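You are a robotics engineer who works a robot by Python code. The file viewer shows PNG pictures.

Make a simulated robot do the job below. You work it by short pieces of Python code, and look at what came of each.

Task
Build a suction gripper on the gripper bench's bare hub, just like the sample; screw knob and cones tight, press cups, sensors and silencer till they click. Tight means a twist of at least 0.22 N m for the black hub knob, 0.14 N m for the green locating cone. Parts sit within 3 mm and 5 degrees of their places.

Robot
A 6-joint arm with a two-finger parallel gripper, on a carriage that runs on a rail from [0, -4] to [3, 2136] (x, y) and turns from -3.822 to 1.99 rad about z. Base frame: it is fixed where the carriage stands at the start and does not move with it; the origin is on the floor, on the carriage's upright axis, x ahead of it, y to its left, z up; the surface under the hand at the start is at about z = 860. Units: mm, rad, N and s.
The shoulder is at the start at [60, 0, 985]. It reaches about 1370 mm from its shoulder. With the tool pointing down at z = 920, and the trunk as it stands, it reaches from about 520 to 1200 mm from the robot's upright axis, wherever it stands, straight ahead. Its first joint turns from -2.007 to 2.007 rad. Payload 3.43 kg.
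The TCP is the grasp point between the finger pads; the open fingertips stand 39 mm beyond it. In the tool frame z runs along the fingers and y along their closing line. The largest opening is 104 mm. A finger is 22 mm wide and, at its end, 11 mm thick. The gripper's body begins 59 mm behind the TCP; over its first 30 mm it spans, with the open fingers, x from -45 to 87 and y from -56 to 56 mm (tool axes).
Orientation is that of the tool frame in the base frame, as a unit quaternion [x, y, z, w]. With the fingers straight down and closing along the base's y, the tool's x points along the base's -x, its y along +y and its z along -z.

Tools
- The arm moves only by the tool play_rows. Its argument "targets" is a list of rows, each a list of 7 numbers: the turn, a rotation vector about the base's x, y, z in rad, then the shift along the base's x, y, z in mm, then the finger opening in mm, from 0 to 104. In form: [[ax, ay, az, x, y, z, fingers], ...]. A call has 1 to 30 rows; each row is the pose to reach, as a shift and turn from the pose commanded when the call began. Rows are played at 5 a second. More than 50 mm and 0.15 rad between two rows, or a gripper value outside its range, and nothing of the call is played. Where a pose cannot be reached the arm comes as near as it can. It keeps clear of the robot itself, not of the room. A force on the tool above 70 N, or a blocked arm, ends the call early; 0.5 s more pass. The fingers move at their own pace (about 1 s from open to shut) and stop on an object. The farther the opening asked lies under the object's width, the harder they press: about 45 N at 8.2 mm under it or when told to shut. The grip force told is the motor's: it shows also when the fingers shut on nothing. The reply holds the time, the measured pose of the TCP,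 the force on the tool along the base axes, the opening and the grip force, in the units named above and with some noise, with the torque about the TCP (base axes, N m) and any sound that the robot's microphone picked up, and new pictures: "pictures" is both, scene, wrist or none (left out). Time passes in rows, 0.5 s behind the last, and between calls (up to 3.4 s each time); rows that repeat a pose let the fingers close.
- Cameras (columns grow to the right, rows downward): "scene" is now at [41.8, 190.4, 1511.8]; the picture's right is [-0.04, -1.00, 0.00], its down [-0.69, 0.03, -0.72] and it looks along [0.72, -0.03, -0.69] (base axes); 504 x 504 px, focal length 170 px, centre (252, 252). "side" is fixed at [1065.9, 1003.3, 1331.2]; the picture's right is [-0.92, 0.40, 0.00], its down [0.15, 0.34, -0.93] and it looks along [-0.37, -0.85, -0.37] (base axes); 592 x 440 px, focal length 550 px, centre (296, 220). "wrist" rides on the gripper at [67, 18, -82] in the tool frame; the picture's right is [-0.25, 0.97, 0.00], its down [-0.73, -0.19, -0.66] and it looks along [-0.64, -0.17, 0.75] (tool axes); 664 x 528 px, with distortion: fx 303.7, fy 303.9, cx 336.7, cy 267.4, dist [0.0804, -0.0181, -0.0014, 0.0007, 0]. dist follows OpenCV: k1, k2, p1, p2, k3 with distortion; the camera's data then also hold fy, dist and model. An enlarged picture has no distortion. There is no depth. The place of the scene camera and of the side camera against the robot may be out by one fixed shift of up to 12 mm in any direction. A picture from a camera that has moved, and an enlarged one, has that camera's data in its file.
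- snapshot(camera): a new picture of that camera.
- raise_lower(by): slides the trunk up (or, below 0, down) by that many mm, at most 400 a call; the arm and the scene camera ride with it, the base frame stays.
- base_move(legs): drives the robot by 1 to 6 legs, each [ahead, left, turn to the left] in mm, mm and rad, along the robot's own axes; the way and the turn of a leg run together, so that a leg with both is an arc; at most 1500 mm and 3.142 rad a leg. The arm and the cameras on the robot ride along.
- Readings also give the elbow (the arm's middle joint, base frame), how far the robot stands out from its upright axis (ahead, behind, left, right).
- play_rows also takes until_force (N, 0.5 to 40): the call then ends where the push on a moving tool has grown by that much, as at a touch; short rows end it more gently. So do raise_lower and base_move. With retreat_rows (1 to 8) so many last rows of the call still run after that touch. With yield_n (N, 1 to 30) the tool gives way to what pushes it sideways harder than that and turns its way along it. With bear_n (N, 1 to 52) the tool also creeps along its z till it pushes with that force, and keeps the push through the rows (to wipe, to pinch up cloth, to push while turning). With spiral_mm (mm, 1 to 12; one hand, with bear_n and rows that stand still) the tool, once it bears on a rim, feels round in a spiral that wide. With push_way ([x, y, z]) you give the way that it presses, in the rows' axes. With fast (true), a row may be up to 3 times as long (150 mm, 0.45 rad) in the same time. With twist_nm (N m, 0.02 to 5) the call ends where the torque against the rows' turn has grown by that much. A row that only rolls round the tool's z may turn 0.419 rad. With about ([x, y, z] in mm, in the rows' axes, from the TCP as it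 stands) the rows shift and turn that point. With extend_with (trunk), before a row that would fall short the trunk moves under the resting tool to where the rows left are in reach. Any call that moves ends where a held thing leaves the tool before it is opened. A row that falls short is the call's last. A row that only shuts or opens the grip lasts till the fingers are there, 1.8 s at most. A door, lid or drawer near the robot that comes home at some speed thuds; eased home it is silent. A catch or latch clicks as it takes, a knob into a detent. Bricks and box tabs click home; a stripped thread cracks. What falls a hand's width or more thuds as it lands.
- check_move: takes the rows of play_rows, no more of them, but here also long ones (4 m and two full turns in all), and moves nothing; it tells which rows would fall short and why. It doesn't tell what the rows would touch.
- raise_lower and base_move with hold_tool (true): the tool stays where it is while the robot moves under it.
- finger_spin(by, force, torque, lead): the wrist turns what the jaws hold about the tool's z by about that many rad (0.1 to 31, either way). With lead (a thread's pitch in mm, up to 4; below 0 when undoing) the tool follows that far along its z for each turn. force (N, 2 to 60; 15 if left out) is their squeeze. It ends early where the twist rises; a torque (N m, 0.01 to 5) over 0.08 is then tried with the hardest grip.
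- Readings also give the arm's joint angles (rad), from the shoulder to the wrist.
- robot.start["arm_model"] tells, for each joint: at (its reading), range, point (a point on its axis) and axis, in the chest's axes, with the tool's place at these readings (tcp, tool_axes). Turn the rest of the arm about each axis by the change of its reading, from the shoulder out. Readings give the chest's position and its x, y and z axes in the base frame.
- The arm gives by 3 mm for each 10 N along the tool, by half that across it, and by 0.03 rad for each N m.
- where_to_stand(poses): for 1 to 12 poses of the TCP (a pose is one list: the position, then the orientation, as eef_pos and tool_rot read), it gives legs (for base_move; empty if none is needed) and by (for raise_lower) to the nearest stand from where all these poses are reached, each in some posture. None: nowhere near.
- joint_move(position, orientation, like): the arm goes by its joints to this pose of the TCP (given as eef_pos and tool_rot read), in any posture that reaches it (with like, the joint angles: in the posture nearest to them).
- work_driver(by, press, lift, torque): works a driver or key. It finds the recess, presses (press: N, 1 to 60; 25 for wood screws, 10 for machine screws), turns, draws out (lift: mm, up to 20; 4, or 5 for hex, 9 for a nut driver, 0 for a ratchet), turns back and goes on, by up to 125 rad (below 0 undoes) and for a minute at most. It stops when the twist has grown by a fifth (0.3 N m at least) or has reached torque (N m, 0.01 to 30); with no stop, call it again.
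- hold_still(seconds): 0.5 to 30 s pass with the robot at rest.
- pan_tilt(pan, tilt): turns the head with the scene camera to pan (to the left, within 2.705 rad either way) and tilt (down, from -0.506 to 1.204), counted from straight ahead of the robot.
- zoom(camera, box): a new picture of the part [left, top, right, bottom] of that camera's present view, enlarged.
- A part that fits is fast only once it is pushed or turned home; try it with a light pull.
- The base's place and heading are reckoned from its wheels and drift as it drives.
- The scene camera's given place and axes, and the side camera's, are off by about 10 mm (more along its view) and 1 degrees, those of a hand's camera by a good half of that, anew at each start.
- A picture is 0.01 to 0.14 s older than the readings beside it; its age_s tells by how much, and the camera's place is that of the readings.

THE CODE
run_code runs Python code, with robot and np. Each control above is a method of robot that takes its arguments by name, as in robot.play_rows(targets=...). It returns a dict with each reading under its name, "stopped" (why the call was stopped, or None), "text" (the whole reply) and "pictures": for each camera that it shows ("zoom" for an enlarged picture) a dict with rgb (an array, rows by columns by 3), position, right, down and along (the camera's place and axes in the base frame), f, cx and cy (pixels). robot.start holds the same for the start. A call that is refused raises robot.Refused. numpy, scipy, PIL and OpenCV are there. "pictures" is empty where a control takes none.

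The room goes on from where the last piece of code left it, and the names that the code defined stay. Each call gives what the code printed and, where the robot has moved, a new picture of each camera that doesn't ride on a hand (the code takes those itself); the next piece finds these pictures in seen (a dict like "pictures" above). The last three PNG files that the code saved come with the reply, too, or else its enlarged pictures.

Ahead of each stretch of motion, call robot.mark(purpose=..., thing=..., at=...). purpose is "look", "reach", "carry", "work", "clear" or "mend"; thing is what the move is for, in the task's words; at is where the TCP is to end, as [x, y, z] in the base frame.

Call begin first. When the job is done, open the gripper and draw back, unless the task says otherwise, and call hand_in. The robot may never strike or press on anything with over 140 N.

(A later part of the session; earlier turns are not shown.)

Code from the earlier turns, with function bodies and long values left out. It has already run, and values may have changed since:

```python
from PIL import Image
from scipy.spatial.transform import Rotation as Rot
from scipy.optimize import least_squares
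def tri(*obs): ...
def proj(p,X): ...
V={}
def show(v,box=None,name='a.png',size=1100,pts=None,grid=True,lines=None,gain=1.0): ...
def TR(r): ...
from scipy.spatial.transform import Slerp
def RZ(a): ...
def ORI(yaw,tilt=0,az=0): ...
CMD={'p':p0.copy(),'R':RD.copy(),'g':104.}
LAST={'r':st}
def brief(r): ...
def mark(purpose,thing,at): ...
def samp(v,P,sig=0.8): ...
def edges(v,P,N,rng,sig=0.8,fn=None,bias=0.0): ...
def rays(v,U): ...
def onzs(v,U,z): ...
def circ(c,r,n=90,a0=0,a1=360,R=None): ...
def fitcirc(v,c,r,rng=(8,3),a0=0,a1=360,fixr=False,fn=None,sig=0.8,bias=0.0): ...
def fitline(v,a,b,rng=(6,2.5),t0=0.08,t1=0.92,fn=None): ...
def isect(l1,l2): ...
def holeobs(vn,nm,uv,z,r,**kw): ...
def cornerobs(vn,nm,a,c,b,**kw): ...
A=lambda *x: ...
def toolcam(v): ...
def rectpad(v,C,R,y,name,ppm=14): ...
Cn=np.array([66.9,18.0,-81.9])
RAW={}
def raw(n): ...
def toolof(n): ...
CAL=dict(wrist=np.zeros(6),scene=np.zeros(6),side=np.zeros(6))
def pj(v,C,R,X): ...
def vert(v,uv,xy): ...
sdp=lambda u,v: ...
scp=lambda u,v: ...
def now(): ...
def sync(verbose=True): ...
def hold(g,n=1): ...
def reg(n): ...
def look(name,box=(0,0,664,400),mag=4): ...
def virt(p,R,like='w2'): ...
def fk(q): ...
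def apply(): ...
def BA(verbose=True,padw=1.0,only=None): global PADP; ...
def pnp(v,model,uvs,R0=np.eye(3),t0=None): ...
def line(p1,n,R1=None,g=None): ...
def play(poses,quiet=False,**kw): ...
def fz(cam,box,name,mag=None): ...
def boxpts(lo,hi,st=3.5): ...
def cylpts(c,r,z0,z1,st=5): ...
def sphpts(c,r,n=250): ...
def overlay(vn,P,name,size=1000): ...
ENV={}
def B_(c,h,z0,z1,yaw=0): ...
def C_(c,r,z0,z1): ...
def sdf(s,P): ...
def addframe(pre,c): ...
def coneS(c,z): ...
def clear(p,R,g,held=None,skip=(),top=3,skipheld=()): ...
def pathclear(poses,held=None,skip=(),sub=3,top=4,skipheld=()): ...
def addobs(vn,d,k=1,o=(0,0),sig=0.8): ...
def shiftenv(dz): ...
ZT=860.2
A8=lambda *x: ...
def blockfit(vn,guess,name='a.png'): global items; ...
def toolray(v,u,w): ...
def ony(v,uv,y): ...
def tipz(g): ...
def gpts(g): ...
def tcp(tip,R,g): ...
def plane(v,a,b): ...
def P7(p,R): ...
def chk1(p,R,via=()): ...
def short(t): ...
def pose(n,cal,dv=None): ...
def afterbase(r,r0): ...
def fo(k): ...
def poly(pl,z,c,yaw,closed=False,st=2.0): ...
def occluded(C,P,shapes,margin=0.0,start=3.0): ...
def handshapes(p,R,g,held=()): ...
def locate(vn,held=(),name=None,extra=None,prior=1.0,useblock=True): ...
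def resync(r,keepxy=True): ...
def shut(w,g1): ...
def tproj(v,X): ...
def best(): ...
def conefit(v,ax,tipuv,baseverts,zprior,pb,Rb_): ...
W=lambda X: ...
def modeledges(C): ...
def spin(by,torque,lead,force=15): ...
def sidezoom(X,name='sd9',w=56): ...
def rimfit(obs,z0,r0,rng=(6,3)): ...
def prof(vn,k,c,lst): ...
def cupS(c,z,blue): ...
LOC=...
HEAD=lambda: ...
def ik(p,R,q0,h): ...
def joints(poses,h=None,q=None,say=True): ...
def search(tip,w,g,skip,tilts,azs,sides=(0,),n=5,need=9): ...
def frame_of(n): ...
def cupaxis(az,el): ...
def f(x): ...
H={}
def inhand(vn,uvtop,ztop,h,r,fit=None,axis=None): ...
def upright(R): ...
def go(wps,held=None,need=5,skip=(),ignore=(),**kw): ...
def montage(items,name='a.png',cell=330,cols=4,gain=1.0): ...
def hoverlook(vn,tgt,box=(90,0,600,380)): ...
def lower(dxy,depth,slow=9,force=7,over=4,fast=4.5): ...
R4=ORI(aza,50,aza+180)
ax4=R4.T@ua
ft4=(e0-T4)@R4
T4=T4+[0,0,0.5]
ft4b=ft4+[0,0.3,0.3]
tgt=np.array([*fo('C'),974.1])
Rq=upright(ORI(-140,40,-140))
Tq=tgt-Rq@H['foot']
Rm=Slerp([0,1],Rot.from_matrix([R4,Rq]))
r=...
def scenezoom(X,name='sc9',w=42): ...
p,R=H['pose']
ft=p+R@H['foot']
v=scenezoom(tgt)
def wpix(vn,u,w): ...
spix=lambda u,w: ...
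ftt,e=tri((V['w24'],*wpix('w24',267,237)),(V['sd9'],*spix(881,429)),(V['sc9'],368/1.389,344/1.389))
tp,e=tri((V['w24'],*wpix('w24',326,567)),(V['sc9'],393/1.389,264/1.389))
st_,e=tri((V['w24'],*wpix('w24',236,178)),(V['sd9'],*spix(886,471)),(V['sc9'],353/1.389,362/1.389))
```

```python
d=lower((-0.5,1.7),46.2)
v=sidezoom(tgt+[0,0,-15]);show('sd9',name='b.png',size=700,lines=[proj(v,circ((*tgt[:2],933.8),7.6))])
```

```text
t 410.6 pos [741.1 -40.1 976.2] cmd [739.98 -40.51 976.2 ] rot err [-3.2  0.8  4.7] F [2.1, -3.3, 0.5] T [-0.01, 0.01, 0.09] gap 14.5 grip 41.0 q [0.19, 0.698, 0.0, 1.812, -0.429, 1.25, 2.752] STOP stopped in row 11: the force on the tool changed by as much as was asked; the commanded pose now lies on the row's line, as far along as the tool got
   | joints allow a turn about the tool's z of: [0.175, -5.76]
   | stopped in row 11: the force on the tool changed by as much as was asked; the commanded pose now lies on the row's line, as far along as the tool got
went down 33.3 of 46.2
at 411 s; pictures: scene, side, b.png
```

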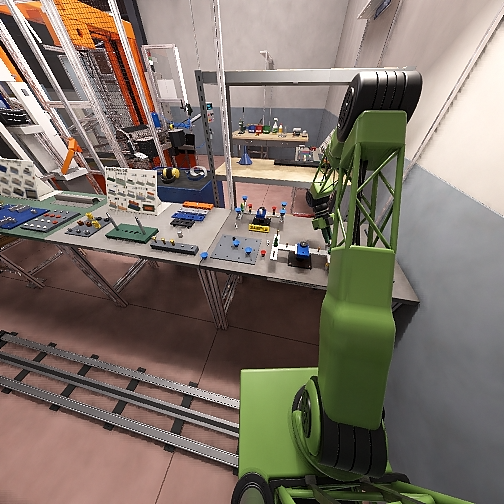

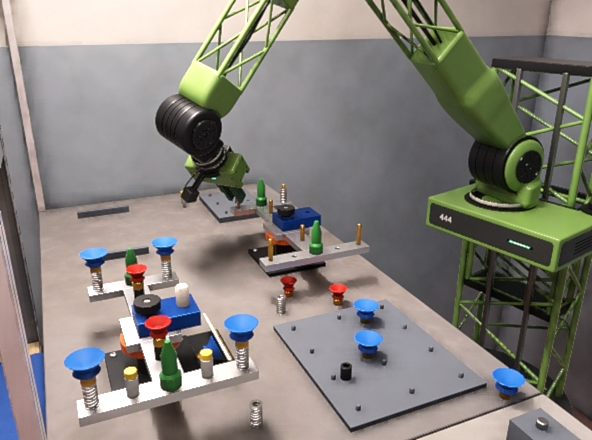

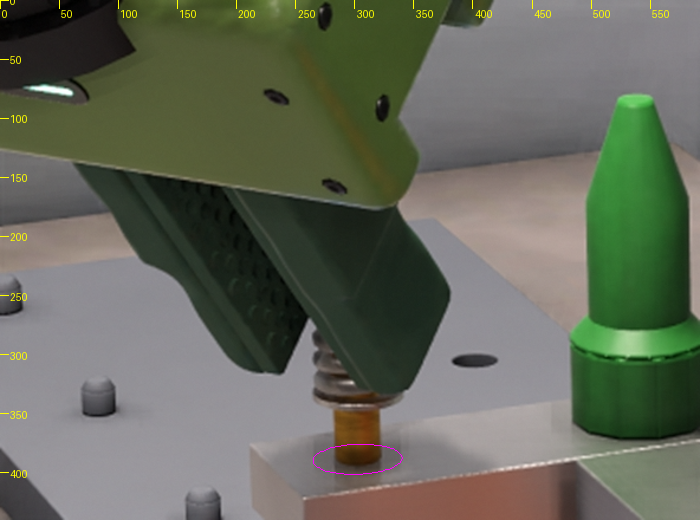

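```python
CMD['g']=11
d=lower((0.4,-0.7),12.5,slow=3,force=9)
v=sidezoom(tgt+[0,0,-15]);show('sd9',name='b.png',size=600,lines=[proj(v,circ((*tgt[:2],933.8),7.6))])
```

```text
t 412.4 pos [741.5 -40.7 965.1] cmd [740.38 -41.21 965.1 ] rot err [-1.7 -0.1 -5. ] F [0.6, 0.5, 0.6] T [-0.02, 0.03, 0.04] gap 14.5 grip 15.5 q [0.192, 0.71, 0.0, 1.813, -0.428, 1.236, 2.763] STOP stopped in row 7: the force on the tool changed by as much as was asked; the commanded pose now lies on the row's line, as far along as the tool got
   | joints allow a turn about the tool's z of: [0.175, -5.76]
   | stopped in row 7: the force on the tool changed by as much as was asked; the commanded pose now lies on the row's line, as far along as the tool got
went down 11.1 of 12.5
at 412 s; pictures: scene, side, b.png
```

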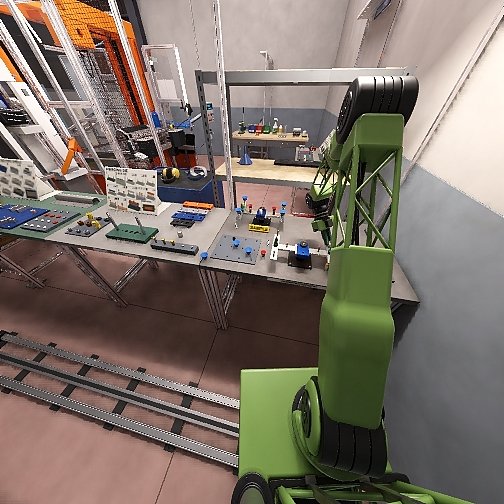

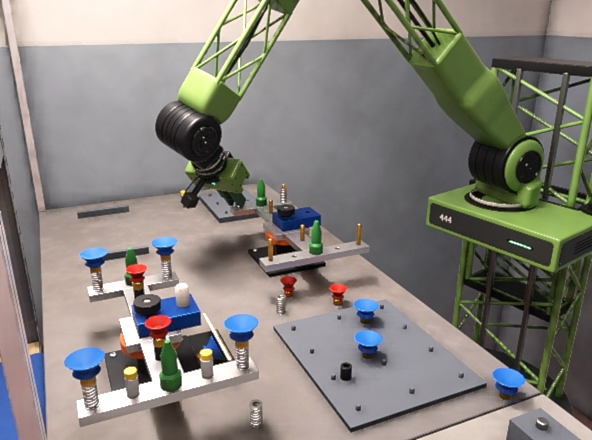

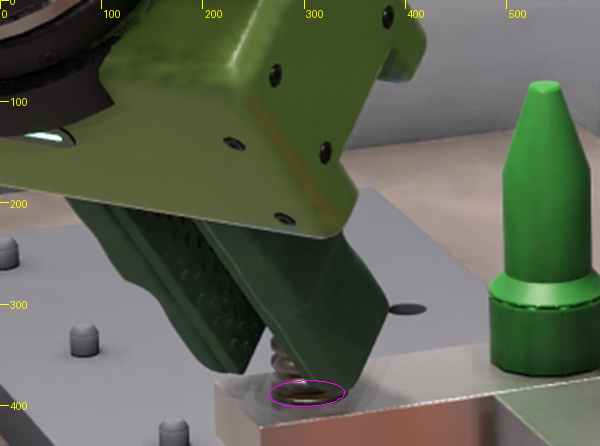

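```python
ENV['sprC']=[C_(fo('C'),8,934,964)]
c=LOC['spring3'];Rs=ORI(-90,15,-90);Ts=tcp((c[0],c[1],ZT+15.5),Rs,15.6);p=CMD['p'].copy();R=CMD['R']
mark('clear','spring',p-40*R[:,2]);play(hold(25),quiet=True)
mark('reach','spring',Ts)
r=go([(p-30*R[:,2]+[0,0,8],None,26,16),(p-45*R[:,2]+[15,25,45],ORI(-132,34,-132),26),(Ts-160*Rs[:,2]+[15,-25,5],Rs,27),(Ts-110*Rs[:,2],Rs,27,30),(Ts-14*Rs[:,2],Rs,27,24),(Ts,Rs,27,10)],need=4,ignore=('table','spring3','sprC'))
def picklook(vn,c,ztop,h,r,fit):
    look(vn,(255,110,421,380),4);v=V[vn];pb,Rb=best()
    X=(np.array([c[0],c[1],ztop])-pb)@Rb;X[1]=0
    inhand(vn,tproj(v,X)[0],ztop,h,r,fit=fit);F=frame_of(H['ax']);u=tproj(v,H['foot']+H['ax']*h*.6)[0]
    show(vn,[u[0]-230,u[1]-260,u[0]+230,u[1]+260],name='a.png',size=640,lines=[tproj(v,circ(H['foot'],H.get('rf',r),R=F)),tproj(v,circ(H['top'],r,R=F))],gain=1.4)
if r:
    r=shut(15.6,5);picklook('w25',c,890.2,30,7.7,4.6)
```

```text
[(3.4, 'fing', 'sprC', 0), (5.5, 'fing', 'spring3', 17), (7.4, 'fing', 'stemC', 0), (7.8, 'fing', 'frame', 0), (10.5, 'fing', 'table', 19), (23.0, 'box', 'stemA', 19), (23.3, 'fing', 'red1', 19)]
J1 -0.210..0.192 J4max 1.87 J5 -0.43..-0.29 J6 0.69..1.29 J7 2.19..2.76 | step J5 0.02 J7 0.07 | end [-0.18  0.72  0.    1.87 -0.38  0.69  2.3 ]
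t 417.3 pos [763.6 269.6 896.7] cmd [763.   269.12 896.29] rot err [-4.8  2.4 -3.2] F [-0.8, 0.0, -0.2] T [0.0, 0.04, -0.02] gap 26.6 grip 0.0 q [-0.183, 0.724, 0.0, 1.868, -0.384, 0.698, 2.304]  
   | joints allow a turn about the tool's z of: [0.698, -5.236]
t 418.7 pos [762.8 270.4 896. ] cmd [763.   269.12 896.29] rot err [-4.8  2.4 -3.2] F [-0.2, 0.3, 0.7] T [-0.05, 0.01, 0.01] gap 15.4 grip 38.1 q [-0.183, 0.723, 0.0, 1.868, -0.382, 0.7, 2.304]  
   | mean force: [-0.18, 0.01, 0.05]
   | joints allow a turn about the tool's z of: [0.698, -5.236]
w25 tool [762.47 270.58 896.02] -cmd [-0.53  1.46 -0.27] rot mrad [-5.12  4.26 -0.79]
rim r 4.51 mad 0.33
top in tool [-4.84 -0.06  7.43] foot [ 3.02  0.   36.39] axis [-0.26 -0.   -0.97]
at 419 s; pictures: scene, side, a.png
```

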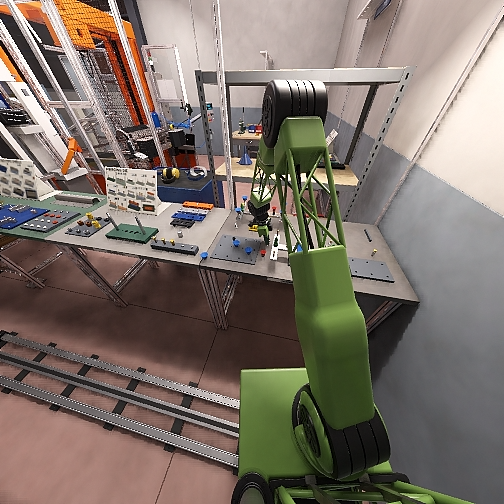

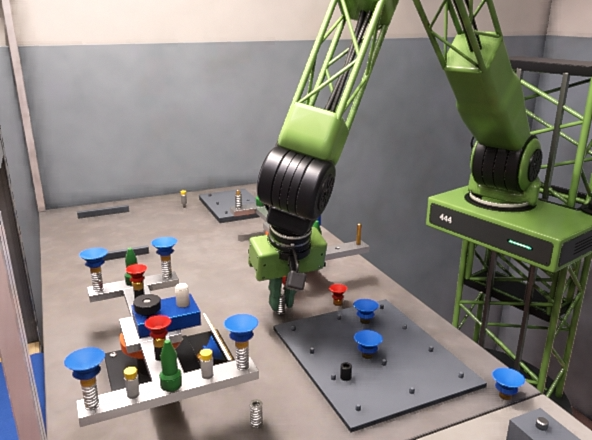

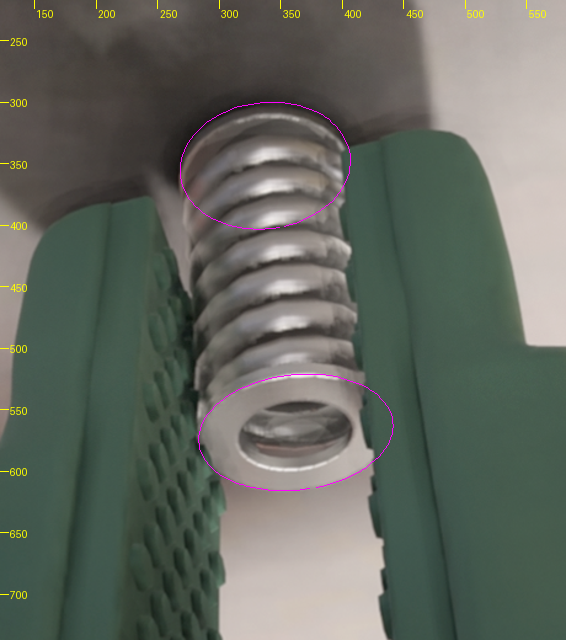

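```python
def deepen(t):
    o=Cn+CAL['wrist'][:3];d=H['top']-o;d/=np.linalg.norm(d);H['top']=H['top']+t*d;H['foot']=H['foot']+t*d;H['pts']=H['pts']+t*d
deepen(1.2);ENV.pop('spring3')
def hoverlook(vn,tgt,box=(90,0,600,380)):
    look(vn,box,3);rr=H['r']+1
    p,R=locate(vn,[(H['foot']+H['ax']*H['h']/2,(rr+H['h']/2*abs(H['ax'][0]),rr,H['h']/2+2+rr*abs(H['ax'][0])))],'my/loc.bmp');ft=p+R@H['foot'];print('foot err',ft-tgt)
    F=frame_of(R@H['ax']);v=V[vn];H['pose']=(p,R)
    L=lambda v:[proj(v,circ(ft,H.get('rf',H['r']),R=F)),proj(v,circ(ft+H['h']*F[:,2],H['r'],R=F)),proj(v,circ(tgt,H.get('rt',2.3)))]
    u=proj(v,ft+H['h']*F[:,2]*0.3)[0];show(vn,[u[0]-130,u[1]-200,u[0]+130,u[1]+200],'my/t1.bmp',size=600,lines=L(v),gain=1.3)
    s=sidezoom(tgt+[0,0,10]);u=proj(s,tgt)[0];show('sd9',[u[0]-130,u[1]-290,u[0]+130,u[1]+110],name='my/t2.bmp',size=600,lines=L(s),gain=1.2)
    c=scenezoom(tgt+[0,0,10]);u=proj(c,tgt)[0];show('sc9',[u[0]-65,u[1]-140,u[0]+65,u[1]+60],name='my/t3.bmp',size=600,lines=L(c),gain=1.3)
    M=Image.new('RGB',(1170,600))
    for i in range(3):M.paste(Image.open('my/t%d.bmp'%(i+1)),(390*i,0))
    M.save('a.png')
    for nm,q,k in(('wrist',v,1.5),('side',s,1.5),('scene',c,3)):
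        J=np.array([proj(q,ft+e)[0]-proj(q,ft)[0] for e in np.eye(3)]).T*k;print(nm,'px per mm x,y,z: u',J[0].round(1),'v',J[1].round(1))
    return ft-tgt
tgt=np.array([*fo('B'),974.1]);Rq=upright(ORI(-95,15,-95));Tq=tgt-Rq@H['foot']
mark('carry','spring',Tq-[0,0,40])
r=go([(Ts-35*Rs[:,2],None,5,16),(Ts+[-15,28,135],Rq,5,34),(Tq+[30,25,36],Rq,5),(Tq+[0,0,26],Rq,5,22),(Tq+[0,0,5],Rq,5,11)],H['pts'],ignore=('table',))
if r: err=hoverlook('w26',tgt)
```

```text
[(0.5, 'held', 'table', 0), (6.1, 'held', 'stemB', 13), (15.8, 'fing', 'table', 0), (21.9, 'fing', 'stemB', 13), (23.3, 'box', 'stemA', 0), (27.9, 'fing', 'red1', 0), (30.5, 'held', 'frame', 2)]
J1 -0.234..-0.181 J4max 2.18 J5 -0.38..-0.29 J6 0.70..0.91 J7 2.28..2.40 | step J5 0.02 J7 0.02 | end [-0.22  0.42  0.    2.18 -0.35  0.71  2.4 ]
t 421.9 pos [ 592.2  224.4 1016.6] cmd [ 592.62  223.58 1015.71] rot err [ 0.9 -2.8 -2.5] F [0.3, 1.5, -0.2] T [-0.03, 0.0, -0.01] gap 15.4 grip 38.1 q [-0.223, 0.424, 0.0, 2.182, -0.351, 0.707, 2.407]  
   | joints allow a turn about the tool's z of: [0.524, -5.411]
w26 tool [ 591.44  225.39 1015.19] -cmd [-1.18  1.81 -0.52] rot mrad [ 1.5  -0.48 -0.32]
w26 located: n 450 good 438 dv [ 1.22 -1.64  0.75 -0.58 -0.15  0.55] +- [0.13 0.14 0.24] mad 0.34 true-cmd [0.04 0.17 0.23]
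foot err [0.06 0.2  5.22]
wrist px per mm x,y,z: u [ 9.6 -3.3  0.8] v [-3.  -7.   7.2]
side px per mm x,y,z: u [-7.7  4.5  0.4] v [ 1.3  2.9 -8.3]
scene px per mm x,y,z: u [ 0.9 -7.7  0.7] v [-5.1 -1.1 -5.7]
at 422 s; pictures: scene, side, a.png
```

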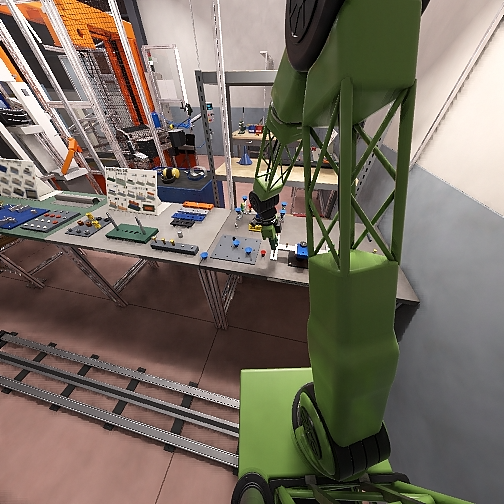

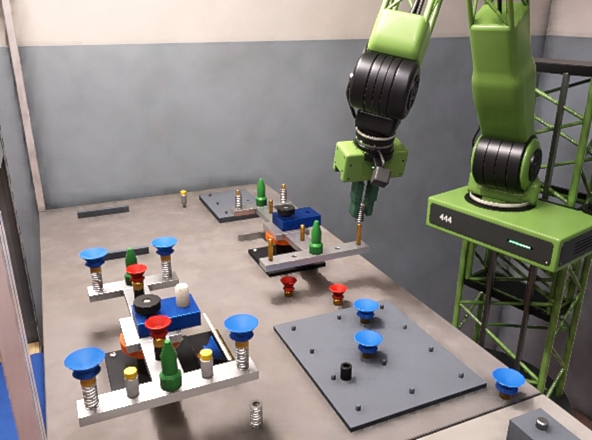

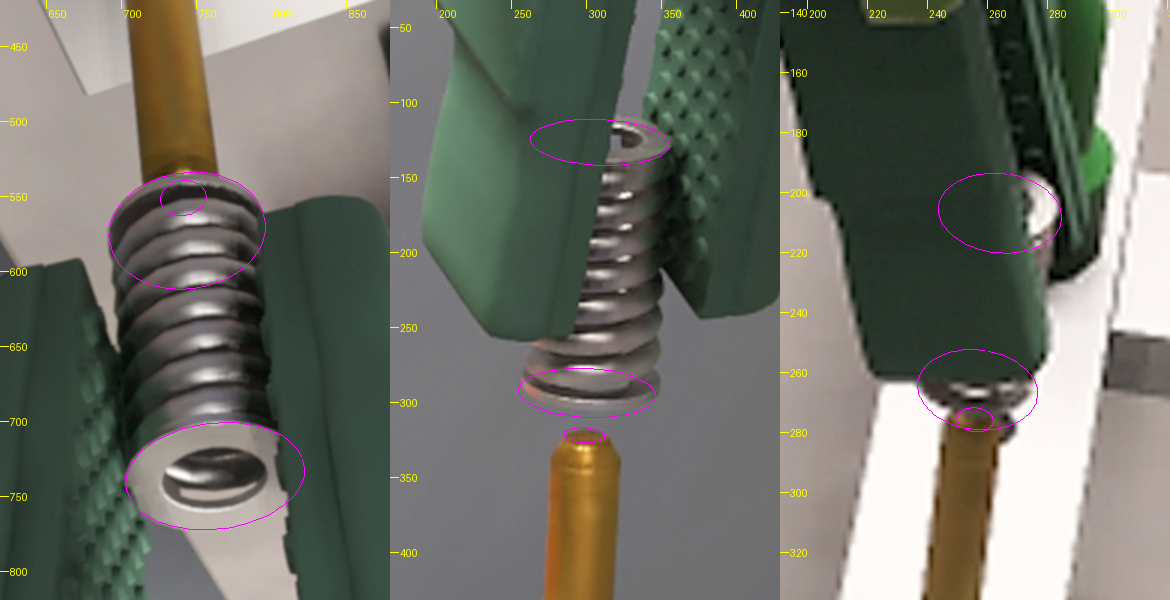

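```python
d=lower((0.3,-0.4),45.5,force=9)
if d>43:
    ENV['sprB']=[C_(fo('B'),8,934,964)]
    c=LOC['spring1'];Rs=ORI(-60,37,-60);Ts=tcp((c[0],c[1],ZT+17),Rs,15.6);p=CMD['p'].copy();R=CMD['R']
    print(clear(Ts,Rs,27,top=6))
    mark('clear','spring',p+[0,5,45]);play(hold(25),quiet=True)
    mark('reach','spring',Ts)
    r=go([(p-25*R[:,2]+[0,0,15],None,26,18),(p+[25,50,62],ORI(-90,18,-90),26),(Ts-130*Rs[:,2]+[-20,-15,10],Rs,27),(Ts-75*Rs[:,2],Rs,27,30),(Ts-14*Rs[:,2],Rs,27,20),(Ts,Rs,27,10)],need=4,ignore=('table','spring1','sprB'))
    if r:
        r=shut(15.6,5);picklook('w27',c,890.2,30,7.7,4.6)
```

```text
t 425.6 pos [590.8 223.6 969.2] cmd [592.92 223.18 969.2 ] rot err [ 0.9 -2.8 -2.5] F [-0.6, -0.1, -0.3] T [-0.01, -0.03, 0.0] gap 15.4 grip 37.9 q [-0.223, 0.485, 0.0, 2.217, -0.398, 0.616, 2.464] STOP stopped in row 15: the force on the tool changed by as much as was asked; the commanded pose now lies on the row's line, as far along as the tool got
   | joints allow a turn about the tool's z of: [0.524, -5.411]
   | stopped in row 15: the force on the tool changed by as much as was asked; the commanded pose now lies on the row's line, as far along as the tool got
went down 46.5 of 45.5
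[(5.1, 'fing', 'spring1'), (8.6, 'fing', 'table'), (16.9, 'fing', 'S_frame'), (19.9, 'box', 'S_cupB'), (31.9, 'box', 'S_stemB'), (34.2, 'fing', 'S_cupB')]
[(4.0, 'fing', 'sprB', 0), (5.1, 'fing', 'spring1', 18), (7.7, 'fing', 'stemB', 2), (8.6, 'fing', 'table', 20), (11.5, 'fing', 'frame', 0), (16.9, 'fing', 'S_frame', 17), (19.9, 'box', 'S_cupB', 20)]
J1 -0.507..-0.223 J4max 2.22 J5 -0.74..-0.36 J6 0.62..1.21 J7 2.12..2.46 | step J5 0.04 J7 0.05 | end [-0.43  0.97  0.    1.33 -0.74  1.09  2.15]
NOT moved [] would fall short: row 7, 8, 9, 10, 11, 12, 13, 14, 15, 16, 17, 18, 19, 20, 21 (row 7: the arm would meet the robot's body; short by 7.0 mm and 0.017 rad; no clear posture reaches the last pose from here; it does with the tool turned by [0.175, 0.436, -0.227] rad about the base axes; with extend_with the robot looks for a place from which the rows are in reach)
at 426 s; pictures: scene, side
```

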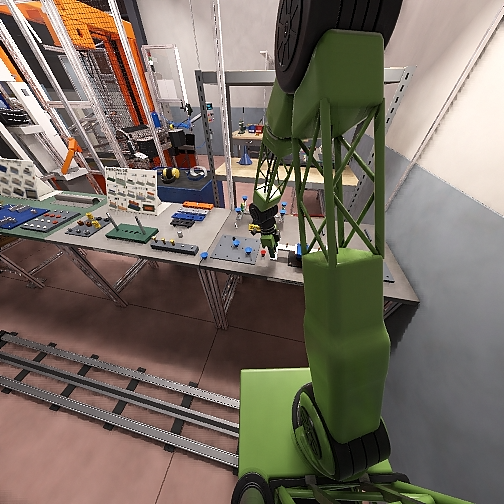

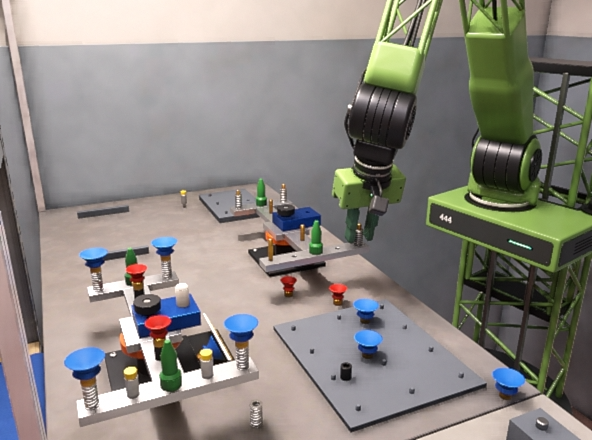

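```python
for tilt in(36,40,44):
    for az in(0,10,20,30):
        R=ORI(az,tilt,az);T=tcp((c[0],c[1],ZT+17),R,15.6)
        cl=min(clear(T-d*R[:,2],R,27,skip=('table','spring1'),top=1)[0] for d in(0,15,40))
        Q=joints([(T,R,5),(T-60*R[:,2],R,5)],q=[-0.3,0.9,0,1.5,0,0.4,0.3],say=False);print(tilt,az,cl,Q[1].round(2),Q[2].round(2))
```

```text
36 0 (10.2, 'box', 'S_cupB') [-0.37  0.83  0.    1.7  -1.37  0.35  1.86] [-0.39  0.75  0.    1.76 -1.3   0.37  1.81]
36 10 (6.5, 'fing', 'S_frame') [-0.34  0.82  0.    1.73 -1.55  0.23  1.89] [-0.36  0.73  0.    1.8  -1.47  0.24  1.81]
36 20 (2.5, 'fing', 'S_frame') [-0.31  0.81  0.    1.75 -1.88  0.12  2.04] [-0.32  0.72  0.    1.82 -1.74  0.12  1.92]
36 30 (-0.6, 'fing', 'S_frame') [-0.29  0.81  0.    1.76 -0.04 -0.05  0.03] [-0.29  0.72  0.    1.83 -0.05 -0.04  0.05]
40 0 (13.6, 'fing', 'S_frame') [-0.38  0.83  0.    1.73 -1.62  0.38  2.12] [-0.4   0.75  0.    1.8  -1.56  0.39  2.08]
40 10 (9.5, 'fing', 'S_frame') [-0.35  0.82  0.    1.76 -1.92  0.28  2.25] [-0.37  0.73  0.    1.84 -1.86  0.28  2.21]
40 20 (5.6, 'fing', 'S_frame') [-0.32  0.81  0.    1.78 -2.39  0.19  2.56] [-0.33  0.72  0.    1.86 -2.34  0.19  2.52]
40 30 (2.1, 'fing', 'S_frame') [-0.29  0.81  0.    1.79 -0.01 -0.16  0.01] [-0.29  0.72  0.    1.87 -0.01 -0.15  0.01]
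44 0 (15.8, 'cam', 'tray') [-0.39  0.83  0.    1.76 -1.83  0.43  2.33] [-0.42  0.75  0.    1.83 -1.78  0.45  2.31]
44 10 (5.3, 'cam', 'spacer1') [-0.35  0.82  0.    1.8  -2.16  0.34  2.5 ] [-0.38  0.74  0.    1.88 -2.13  0.35  2.48]
44 20 (0.7, 'cam', 'spacer1') [-0.32  0.81  0.    1.82 -2.61  0.28  2.78] [-0.33  0.73  0.    1.91 -2.59  0.29  2.76]
44 30 (5.5, 'fing', 'S_frame') [-0.29  0.81  0.    1.82 -0.01 -0.26  0.01] [-0.29  0.72  0.    1.92 -0.01 -0.27  0.01]
at 426 s; pictures: none, as the robot has not moved
```

```python
def turn(dh):
    r0=LAST['r'];sw=[(RZ(a)@CMD['p'],RZ(a)@CMD['R'],CMD['g']) for a in np.linspace(0,np.degrees(dh),8)[1:]]
    pc=pathclear(sw,H.get('carry'));print('sweep',pc)
    assert not pc or pc[0][0]>10
    r=robot.base_move(legs=[[0,0,float(dh)]]);LAST['r']=r;afterbase(r,r0);print(r['stopped'],'heading',round(HEAD(),3));return r
p=CMD['p'].copy();R=CMD['R']
r=go([(p-25*R[:,2]+[0,0,15],None,26,18),(p+[30,25,68],ORI(-90,18,-90),26),((800,275,1045),ORI(-78,28,-78),27)],need=3.5)
if r:
    turn(0.265)
    r=go([(Ts-115*Rs[:,2]+[-5,-10,10],Rs,27),(Ts-70*Rs[:,2],Rs,27,30),(Ts-14*Rs[:,2],Rs,27,20),(Ts,Rs,27,10)],need=4,ignore=('table','spring1'))
if r:
    r=shut(15.6,5);picklook('w27',c,890.2,30,7.7,4.6)
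```

```text
[(4.0, 'fing', 'sprB', 0), (7.6, 'fing', 'stemB', 2), (11.3, 'fing', 'frame', 0), (30.0, 'fing', 'coneL', 4), (55.9, 'fing', 'stL', 0), (56.1, 'body', 'stemB', 0), (67.1, 'body', 'sprB', 0)]
J1 -0.250..-0.222 J4max 2.22 J5 -0.56..-0.36 J6 0.62..1.02 J7 2.18..2.46 | step J5 0.04 J7 0.04 | end [-0.23  0.62  0.    1.71 -0.56  1.02  2.18]
t 428.6 pos [ 800.2  274.4 1045.6] cmd [ 800.  275. 1045.] rot err [-2.5 -1.8 -4.6] F [-0.4, 0.0, 0.0] T [0.04, 0.0, 0.04] gap 26.0 grip 0.1 q [-0.229, 0.623, 0.0, 1.707, -0.562, 1.025, 2.18]  
   | joints allow a turn about the tool's z of: [0.698, -5.061]
sweep []
turned 0.2608342337060737 cmd [ 702.02  472.01 1045.  ] eef [699.8, 472.8, 1045.6]
None heading 0.496
[(5.1, 'fing', 'spring1', 9), (8.6, 'fing', 'table', 11), (16.9, 'fing', 'S_frame', 8), (19.9, 'box', 'S_cupB', 11), (31.9, 'box', 'S_stemB', 11), (34.2, 'fing', 'S_cupB', 8), (37.5, 'fing', 'S_stemB', 8)]
J1 -0.230..-0.157 J4max 1.71 J5 -0.75..-0.56 J6 1.02..1.19 J7 2.11..2.18 | step J5 0.03 J7 0.02 | end [-0.16  0.96  0.    1.34 -0.75  1.07  2.15]
t 432.3 pos [884.1 502.8 893.9] cmd [884.28 502.61 894.23] rot err [-7.2 -4.6 -3.8] F [-0.2, -0.6, 0.0] T [-0.01, -0.01, -0.01] gap 26.0 grip 0.1 q [-0.159, 0.967, 0.0, 1.342, -0.754, 1.079, 2.159]  
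   | joints allow a turn about the tool's z of: [0.698, -5.061]
t 433.4 pos [883.8 503.2 894. ] cmd [884.28 502.61 894.23] rot err [-7.2 -4.6 -3.8] F [0.4, 0.7, 0.5] T [-0.05, 0.03, -0.01] gap 14.2 grip 40.8 q [-0.159, 0.967, 0.0, 1.342, -0.754, 1.079, 2.159]  
   | mean force: [-0.15, 0.04, -0.01]
   | joints allow a turn about the tool's z of: [0.698, -5.061]
w27 tool [883.26 503.2  893.44] -cmd [-1.02  0.59 -0.79] rot mrad [-8.17 -2.43 -6.81]
rim r 6.03 mad 2.0
top in tool [-7.71 -0.75 10.52] foot [10.48 -0.73 34.38] axis [-0.61 -0.   -0.8 ]
at 433 s; pictures: scene, side, a.png
```

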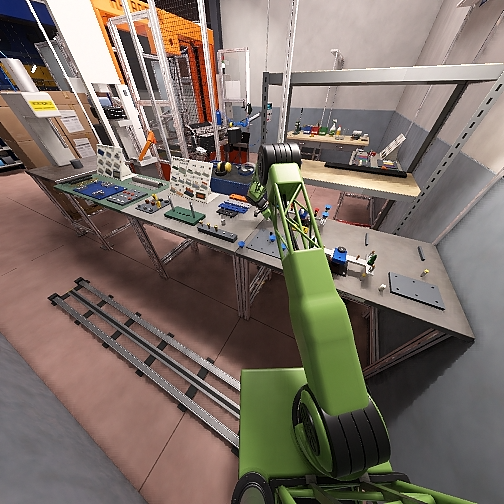

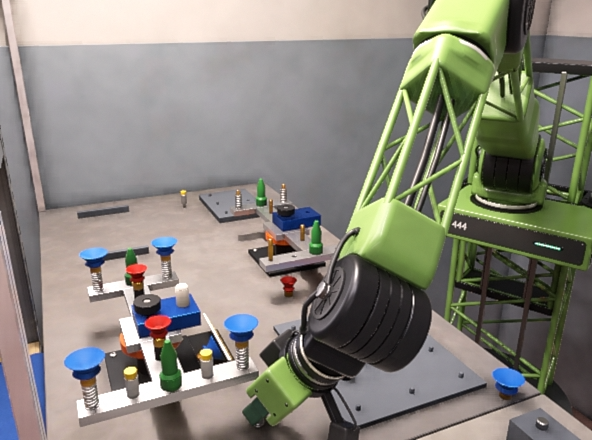

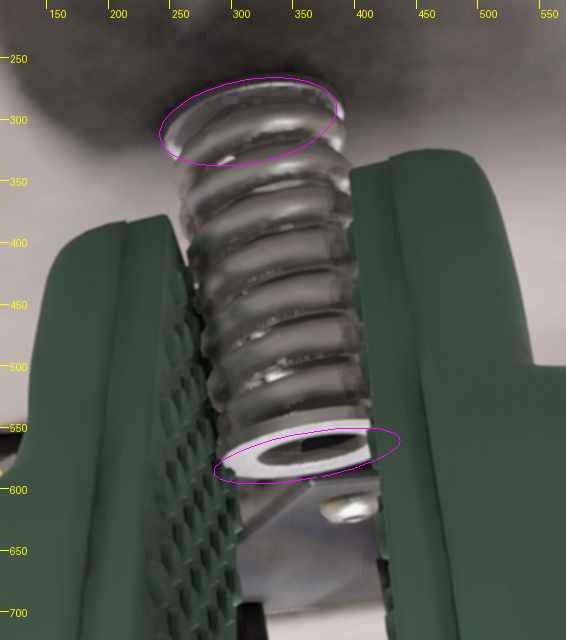

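```python
def inhand2(vn,uvtop,uvfoot,h,r,world,hs=0.2):
    v=V[vn];pb,Rb=best();ax=Rb.T@np.array([0,0,1.])
    def f(x):
        ft=x[:3];out=list((tproj(v,ft+x[3]*ax)[0]-uvtop)/2)
        if uvfoot is not None: out+=list((tproj(v,ft)[0]-uvfoot)/3)
        return np.r_[out,(pb+Rb@ft-world)/[1,1,0.7],ft[1]/0.3,(x[3]-h)/hs]
    o=least_squares(f,np.r_[(np.array(world)-pb)@Rb,h]);ft=o.x[:3];print('foot',o.x,'res',o.fun)
    H.update(foot=ft,ax=ax,h=o.x[3],r=r,top=ft+o.x[3]*ax);H['pts']=cylpts((0,0),r,0,h,3.5)@frame_of(ax).T+ft
inhand2('w27',(369.5,567),(319.9,302.2),29.8,7.7,LOC['spring1'])
ENV.pop('spring1')
tgt=np.array([*fo('A'),974.1]);Rq=upright(ORI(-85,37,-85));Tq=tgt-Rq@H['foot']
print(clear(Tq-[0,0,40],Rq,26,skip=('stemA',),top=4))
mark('carry','spring',Tq-[0,0,40])
r=go([(Ts-42*Rs[:,2],None,5,16),(Ts+[-62,20,110],ORI(-66,37,-66),5,34),(Tq+[10,60,38],Rq,5),(Tq+[0,0,26],Rq,5,22),(Tq+[0,0,5],Rq,5,11)],H['pts'],ignore=('table',))
if r: err=hoverlook('w28',tgt)
```

```text
foot [10.14  0.02 35.24 29.74] res [-0.3   0.37  0.54 -0.28 -0.31 -0.03 -0.69  0.08 -0.3 ]
[(9.4, 'fing', 'frame'), (46.0, 'fing', 'coneL'), (55.6, 'fing', 'stL')]
[(0.6, 'held', 'table', 0), (6.1, 'held', 'stemA', 17), (12.9, 'fing', 'table', 0), (12.9, 'held', 'S_frame', 2), (14.5, 'fing', 'S_frame', 3), (18.4, 'fing', 'stemA', 17), (19.9, 'box', 'S_cupB', 0)]
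J1 -0.206..0.053 J4max 1.83 J5 -0.75..-0.65 J6 1.06..1.22 J7 2.13..2.40 | step J5 0.02 J7 0.04 | end [ 0.05  0.63  0.    1.83 -0.71  1.06  2.4 ]
t 437.4 pos [ 759.1  230.2 1012.3] cmd [ 759.77  229.   1013.27] rot err [-4.6 -1.3 -4.9] F [0.1, -1.0, -0.1] T [-0.02, -0.06, 0.0] gap 14.2 grip 40.1 q [0.051, 0.635, 0.0, 1.831, -0.71, 1.068, 2.41]  
   | joints allow a turn about the tool's z of: [0.524, -5.411]
w28 tool [ 759.42  231.26 1011.51] -cmd [-0.35  2.26 -1.76] rot mrad [-5.54  0.04 -2.83]
w28 located: n 331 good 312 dv [-0.13 -1.09  1.12  0.38 -0.17  0.24] +- [0.12 0.23 0.24] mad 0.52 true-cmd [-0.48  1.17 -0.64]
foot err [-0.51  0.99  4.43]
wrist px per mm x,y,z: u [10.5 -1.3  1.7] v [-2.2 -4.8  9.8]
side px per mm x,y,z: u [-8.8  3.5 -0.1] v [ 1.5  3.4 -8.8]
scene px per mm x,y,z: u [ 1.4 -6.9  1.8] v [-3.6 -1.8 -5.5]
at 437 s; pictures: scene, side, a.png
```

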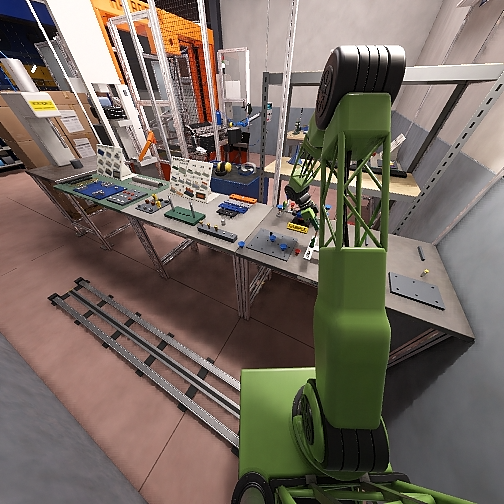

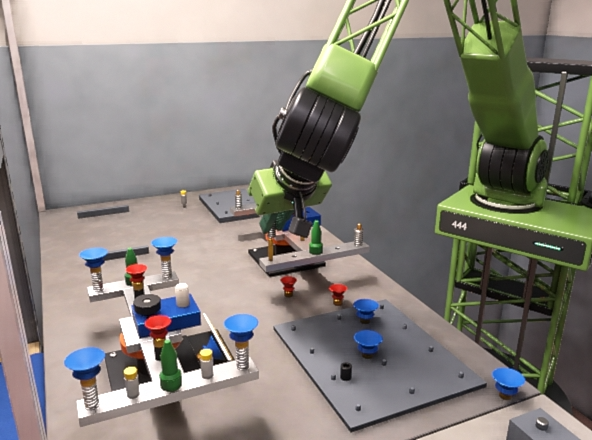

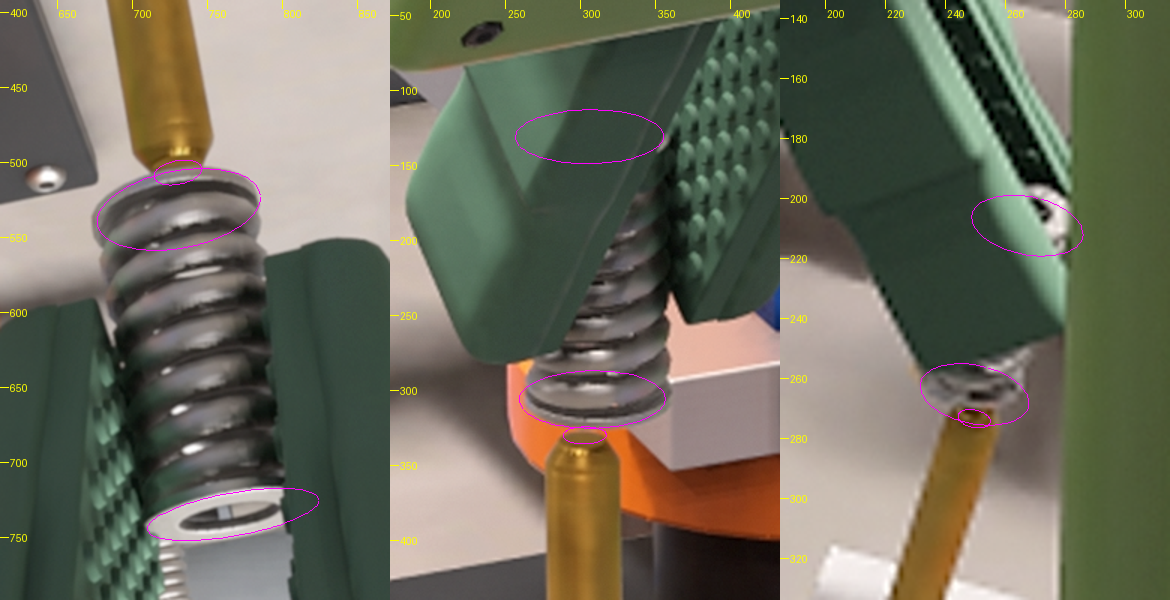

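```python
d=lower((0.9,-1.5),44.7,force=9)
v=sidezoom(tgt+[0,0,-15]);show('sd9',name='b.png',size=600,lines=[proj(v,circ((*tgt[:2],933.8),7.6))])
```

```text
t 441.0 pos [760.5 227.9 966.7] cmd [760.67 227.5  966.7 ] rot err [-4.6 -1.3 -4.9] F [-0.2, -0.7, -0.1] T [-0.04, 0.04, 0.03] gap 14.2 grip 39.7 q [0.052, 0.684, 0.0, 1.855, -0.74, 1.011, 2.466] STOP stopped in row 15: the force on the tool changed by as much as was asked; the commanded pose now lies on the row's line, as far along as the tool got
   | joints allow a turn about the tool's z of: [0.524, -5.411]
   | stopped in row 15: the force on the tool changed by as much as was asked; the commanded pose now lies on the row's line, as far along as the tool got
went down 46.6 of 44.7
at 441 s; pictures: scene, side, b.png
```

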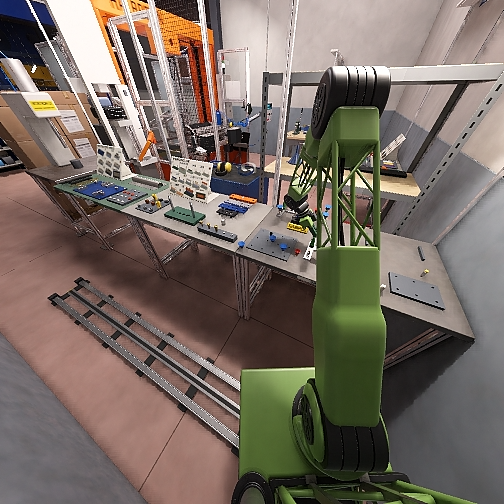

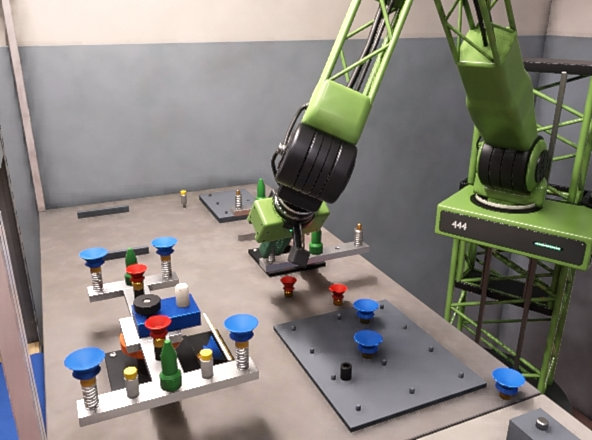

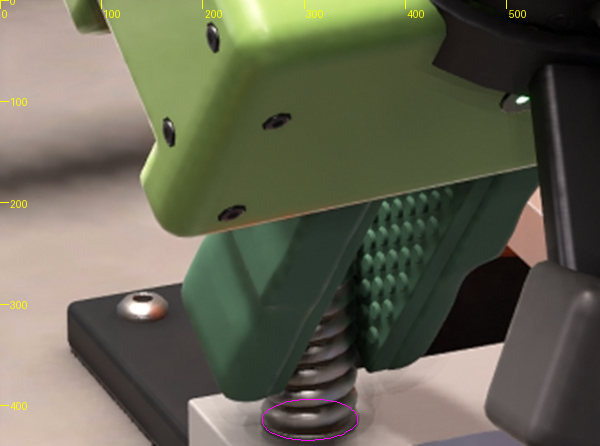

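```python
ENV['sprA']=[C_(fo('A'),8,934,964)]
c=LOC['spacer1'];Rs=ORI(-25);Ts=tcp((c[0],c[1],868+8.5),Rs,15.6);p=CMD['p'].copy();R=CMD['R']
mark('clear','spring',p-30*R[:,2]+[0,0,12]);play(hold(25),quiet=True)
mark('reach','black spacer',Ts)
r=go([(p-30*R[:,2]+[0,0,12],None,26,16),(p+[0,70,45],ORI(-72,28,-72),26),(Ts+[0,-15,85],Rs,27),(Ts+[0,0,55],Rs,27,28),(Ts+[0,0,14],Rs,27,20),(Ts,Rs,27,10)],need=3.5,ignore=('table','spacer1','sprA'))
if r:
    r=shut(15.6,5);picklook('w29',c,888,20,7.6,4.5)
```

```text
[(3.8, 'fing', 'sprA', 0), (5.8, 'fing', 'spacer1', 15), (6.2, 'fing', 'tray', 17), (7.8, 'fing', 'stemA', 0), (9.0, 'fing', 'frame', 0), (10.8, 'fing', 'blue2', 17), (14.0, 'fing', 'table', 17)]
J1 -0.064..0.053 J4max 1.85 J5 -0.74..0.00 J6 0.65..1.05 J7 0.99..2.47 | step J5 0.10 J7 0.18 | end [-0.06  0.77  0.    1.73  0.    0.65  1.  ]
t 445.5 pos [752.  469.8 899.3] cmd [753.6  467.4  897.82] rot err [-5.2 -5.  -9.5] F [0.8, 0.8, -0.1] T [0.01, -0.02, 0.02] gap 26.3 grip 0.0 q [-0.068, 0.764, 0.0, 1.724, -0.007, 0.653, 1.014]  
   | joints allow a turn about the tool's z of: [1.92, -4.014]
t 446.9 pos [753.2 468.8 900.4] cmd [753.6  467.4  897.82] rot err [-5.2 -5.  -9.5] F [0.0, -0.1, -0.1] T [-0.04, -0.03, 0.0] gap 15.0 grip 40.8 q [-0.066, 0.763, 0.0, 1.726, -0.007, 0.651, 1.012]  
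   | mean force: [-0.12, 0.05, 0.04]
   | joints allow a turn about the tool's z of: [1.92, -4.014]
w29 tool [753.55 469.57 900.35] -cmd [-0.05  2.17  2.53] rot mrad [-2.95 -2.23 -5.69]
rim r 4.79 mad 0.81
top in tool [-1.59 -0.11 11.53] foot [-1.52 -0.08 31.53] axis [-0. -0. -1.]
at 447 s; pictures: scene, side, a.png
```

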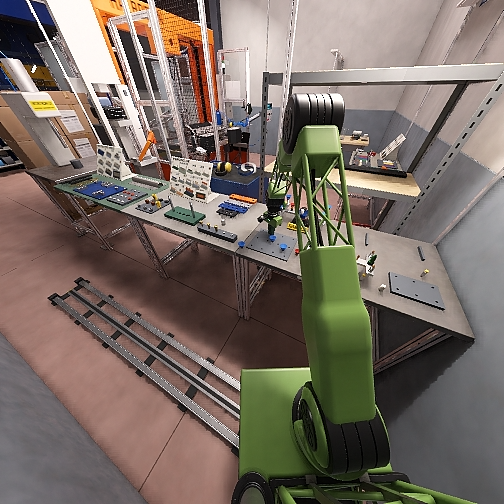

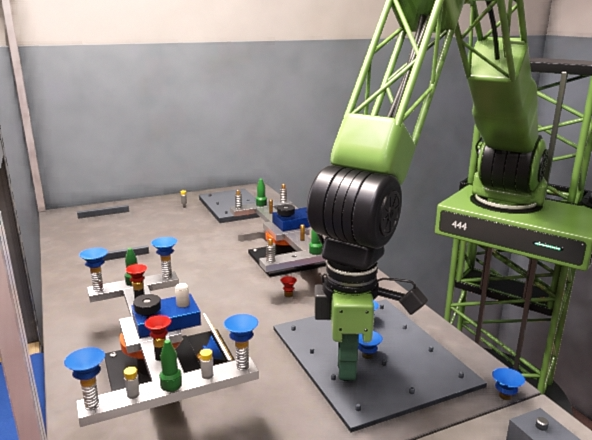

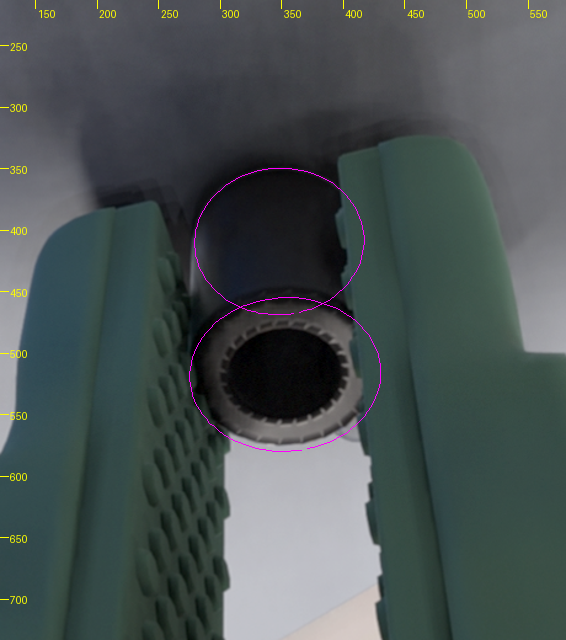

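```python
def softsync(k=0.7):
    p,R=now();pe,Re=TR(LAST['r']);CMD['p']=CMD['p']+k*((p+pe)/2-CMD['p'])
    e=(Rot.from_matrix(R@CMD['R'].T).as_rotvec()+Rot.from_matrix(Re@CMD['R'].T).as_rotvec())/2;CMD['R']=Rot.from_rotvec(k*e).as_matrix()@CMD['R']
softsync();deepen(1.5);ENV.pop('spacer1')
tgt=np.array([*fo('RL'),963.9]);Rq=upright(ORI(10));Tq=tgt-Rq@H['foot']
print(clear(Tq-[0,0,30],Rq,26,skip=('stemRL',),top=4))
mark('carry','black spacer',Tq-[0,0,30]);p=CMD['p'].copy()
r=go([(p+[0,0,45],None,5,18),(p+[-10,-60,140],Rq,5,36),(Tq+[10,45,50],Rq,5),(Tq+[0,0,36],Rq,5,25),(Tq+[0,0,5],Rq,5,12)],H['pts'],ignore=('table','tray'))
if r: err=hoverlook('w30',tgt)
```

```text
[(9.6, 'fing', 'frame'), (17.4, 'fing', 'coneL'), (24.3, 'fing', 'block'), (26.1, 'fing', 'base')]
[(0.1, 'held', 'tray', 0), (5.5, 'held', 'stemRL', 18), (6.6, 'fing', 'tray', 0), (7.9, 'held', 'table', 0), (17.9, 'fing', 'stemRL', 18), (20.6, 'held', 'coneL', 13), (21.4, 'fing', 'table', 0)]
J1 -0.066..0.288 J4max 2.12 J5 -0.01..-0.00 J6 0.56..0.81 J7 0.04..1.01 | step J5 0.00 J7 0.14 | end [ 0.29  0.46  0.    2.12 -0.    0.56  0.04]
t 451.1 pos [ 671.5  156.8 1001. ] cmd [ 673.72  158.88 1001.63] rot err [-3.   1.2 -0.3] F [0.3, 0.5, -0.2] T [0.02, 0.02, 0.03] gap 15.0 grip 40.7 q [0.29, 0.463, 0.0, 2.122, -0.009, 0.555, 0.04]  
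   | joints allow a turn about the tool's z of: [2.967, -2.967]
w30 tool [ 672.62  156.37 1001.81] -cmd [-1.1  -2.51  0.18] rot mrad [-3.56  0.88 -0.95]
w30 located: n 257 good 246 dv [-0.4   0.48 -0.08 -0.56 -0.73  0.56] +- [0.1  0.12 0.12] mad 0.47 true-cmd [-1.5  -2.03  0.11]
foot err [-1.51 -2.16  5.11]
wrist px per mm x,y,z: u [ 0.7 10.2  0.2] v [ 8.7 -0.8  5.5]
side px per mm x,y,z: u [-7.9  3.6  0.1] v [ 1.3  2.9 -8.1]
scene px per mm x,y,z: u [ 1.3 -7.6  2.2] v [-4.2 -2.2 -5.6]
at 451 s; pictures: scene, side, a.png
```

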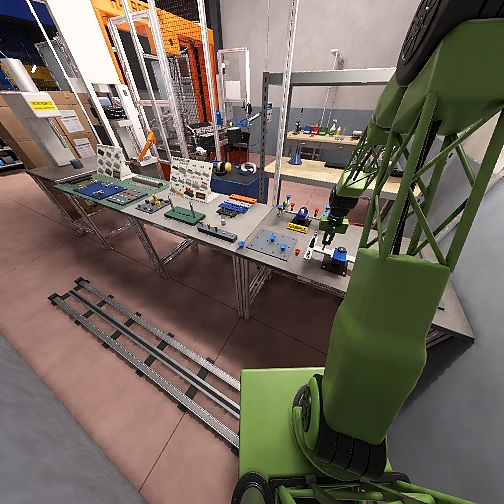

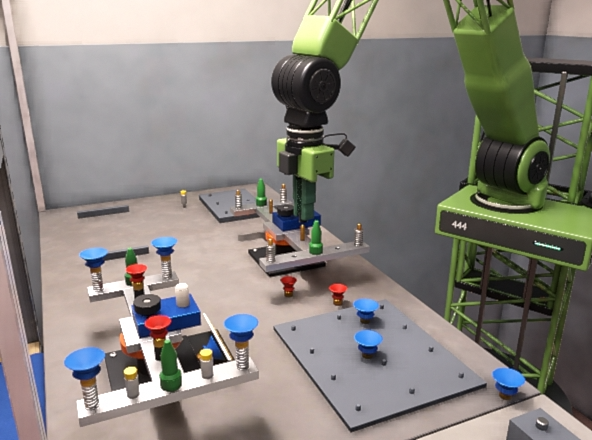

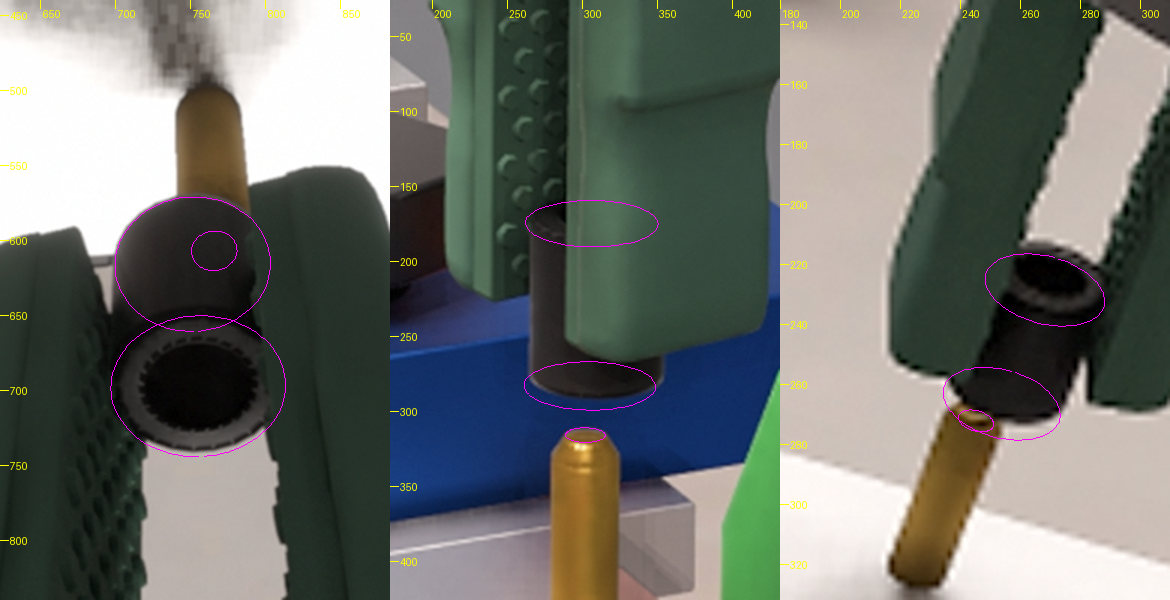

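```python
import inspect
mark('carry','spacer',CMD['p']+[2,2.2,-36])
d=lower((2.0,2.2),36,force=9)
sidezoom(np.r_[fo('RL'),945]);show('sd9',name='a.png',size=700)
```

```text
t 454.3 pos [674.5 160.8 966.6] cmd [675.72 161.08 966.6 ] rot err [-3.   1.2 -0.3] F [-0.9, 0.2, 0.9] T [-0.01, -0.01, -0.02] gap 15.0 grip 40.5 q [0.286, 0.511, 0.0, 2.142, -0.009, 0.487, 0.045] STOP stopped in row 13: the force on the tool changed by as much as was asked; the commanded pose now lies on the row's line, as far along as the tool got
   | joints allow a turn about the tool's z of: [2.967, -2.967]
   | stopped in row 13: the force on the tool changed by as much as was asked; the commanded pose now lies on the row's line, as far along as the tool got
went down 35.0 of 36
at 454 s; pictures: scene, side, a.png
```

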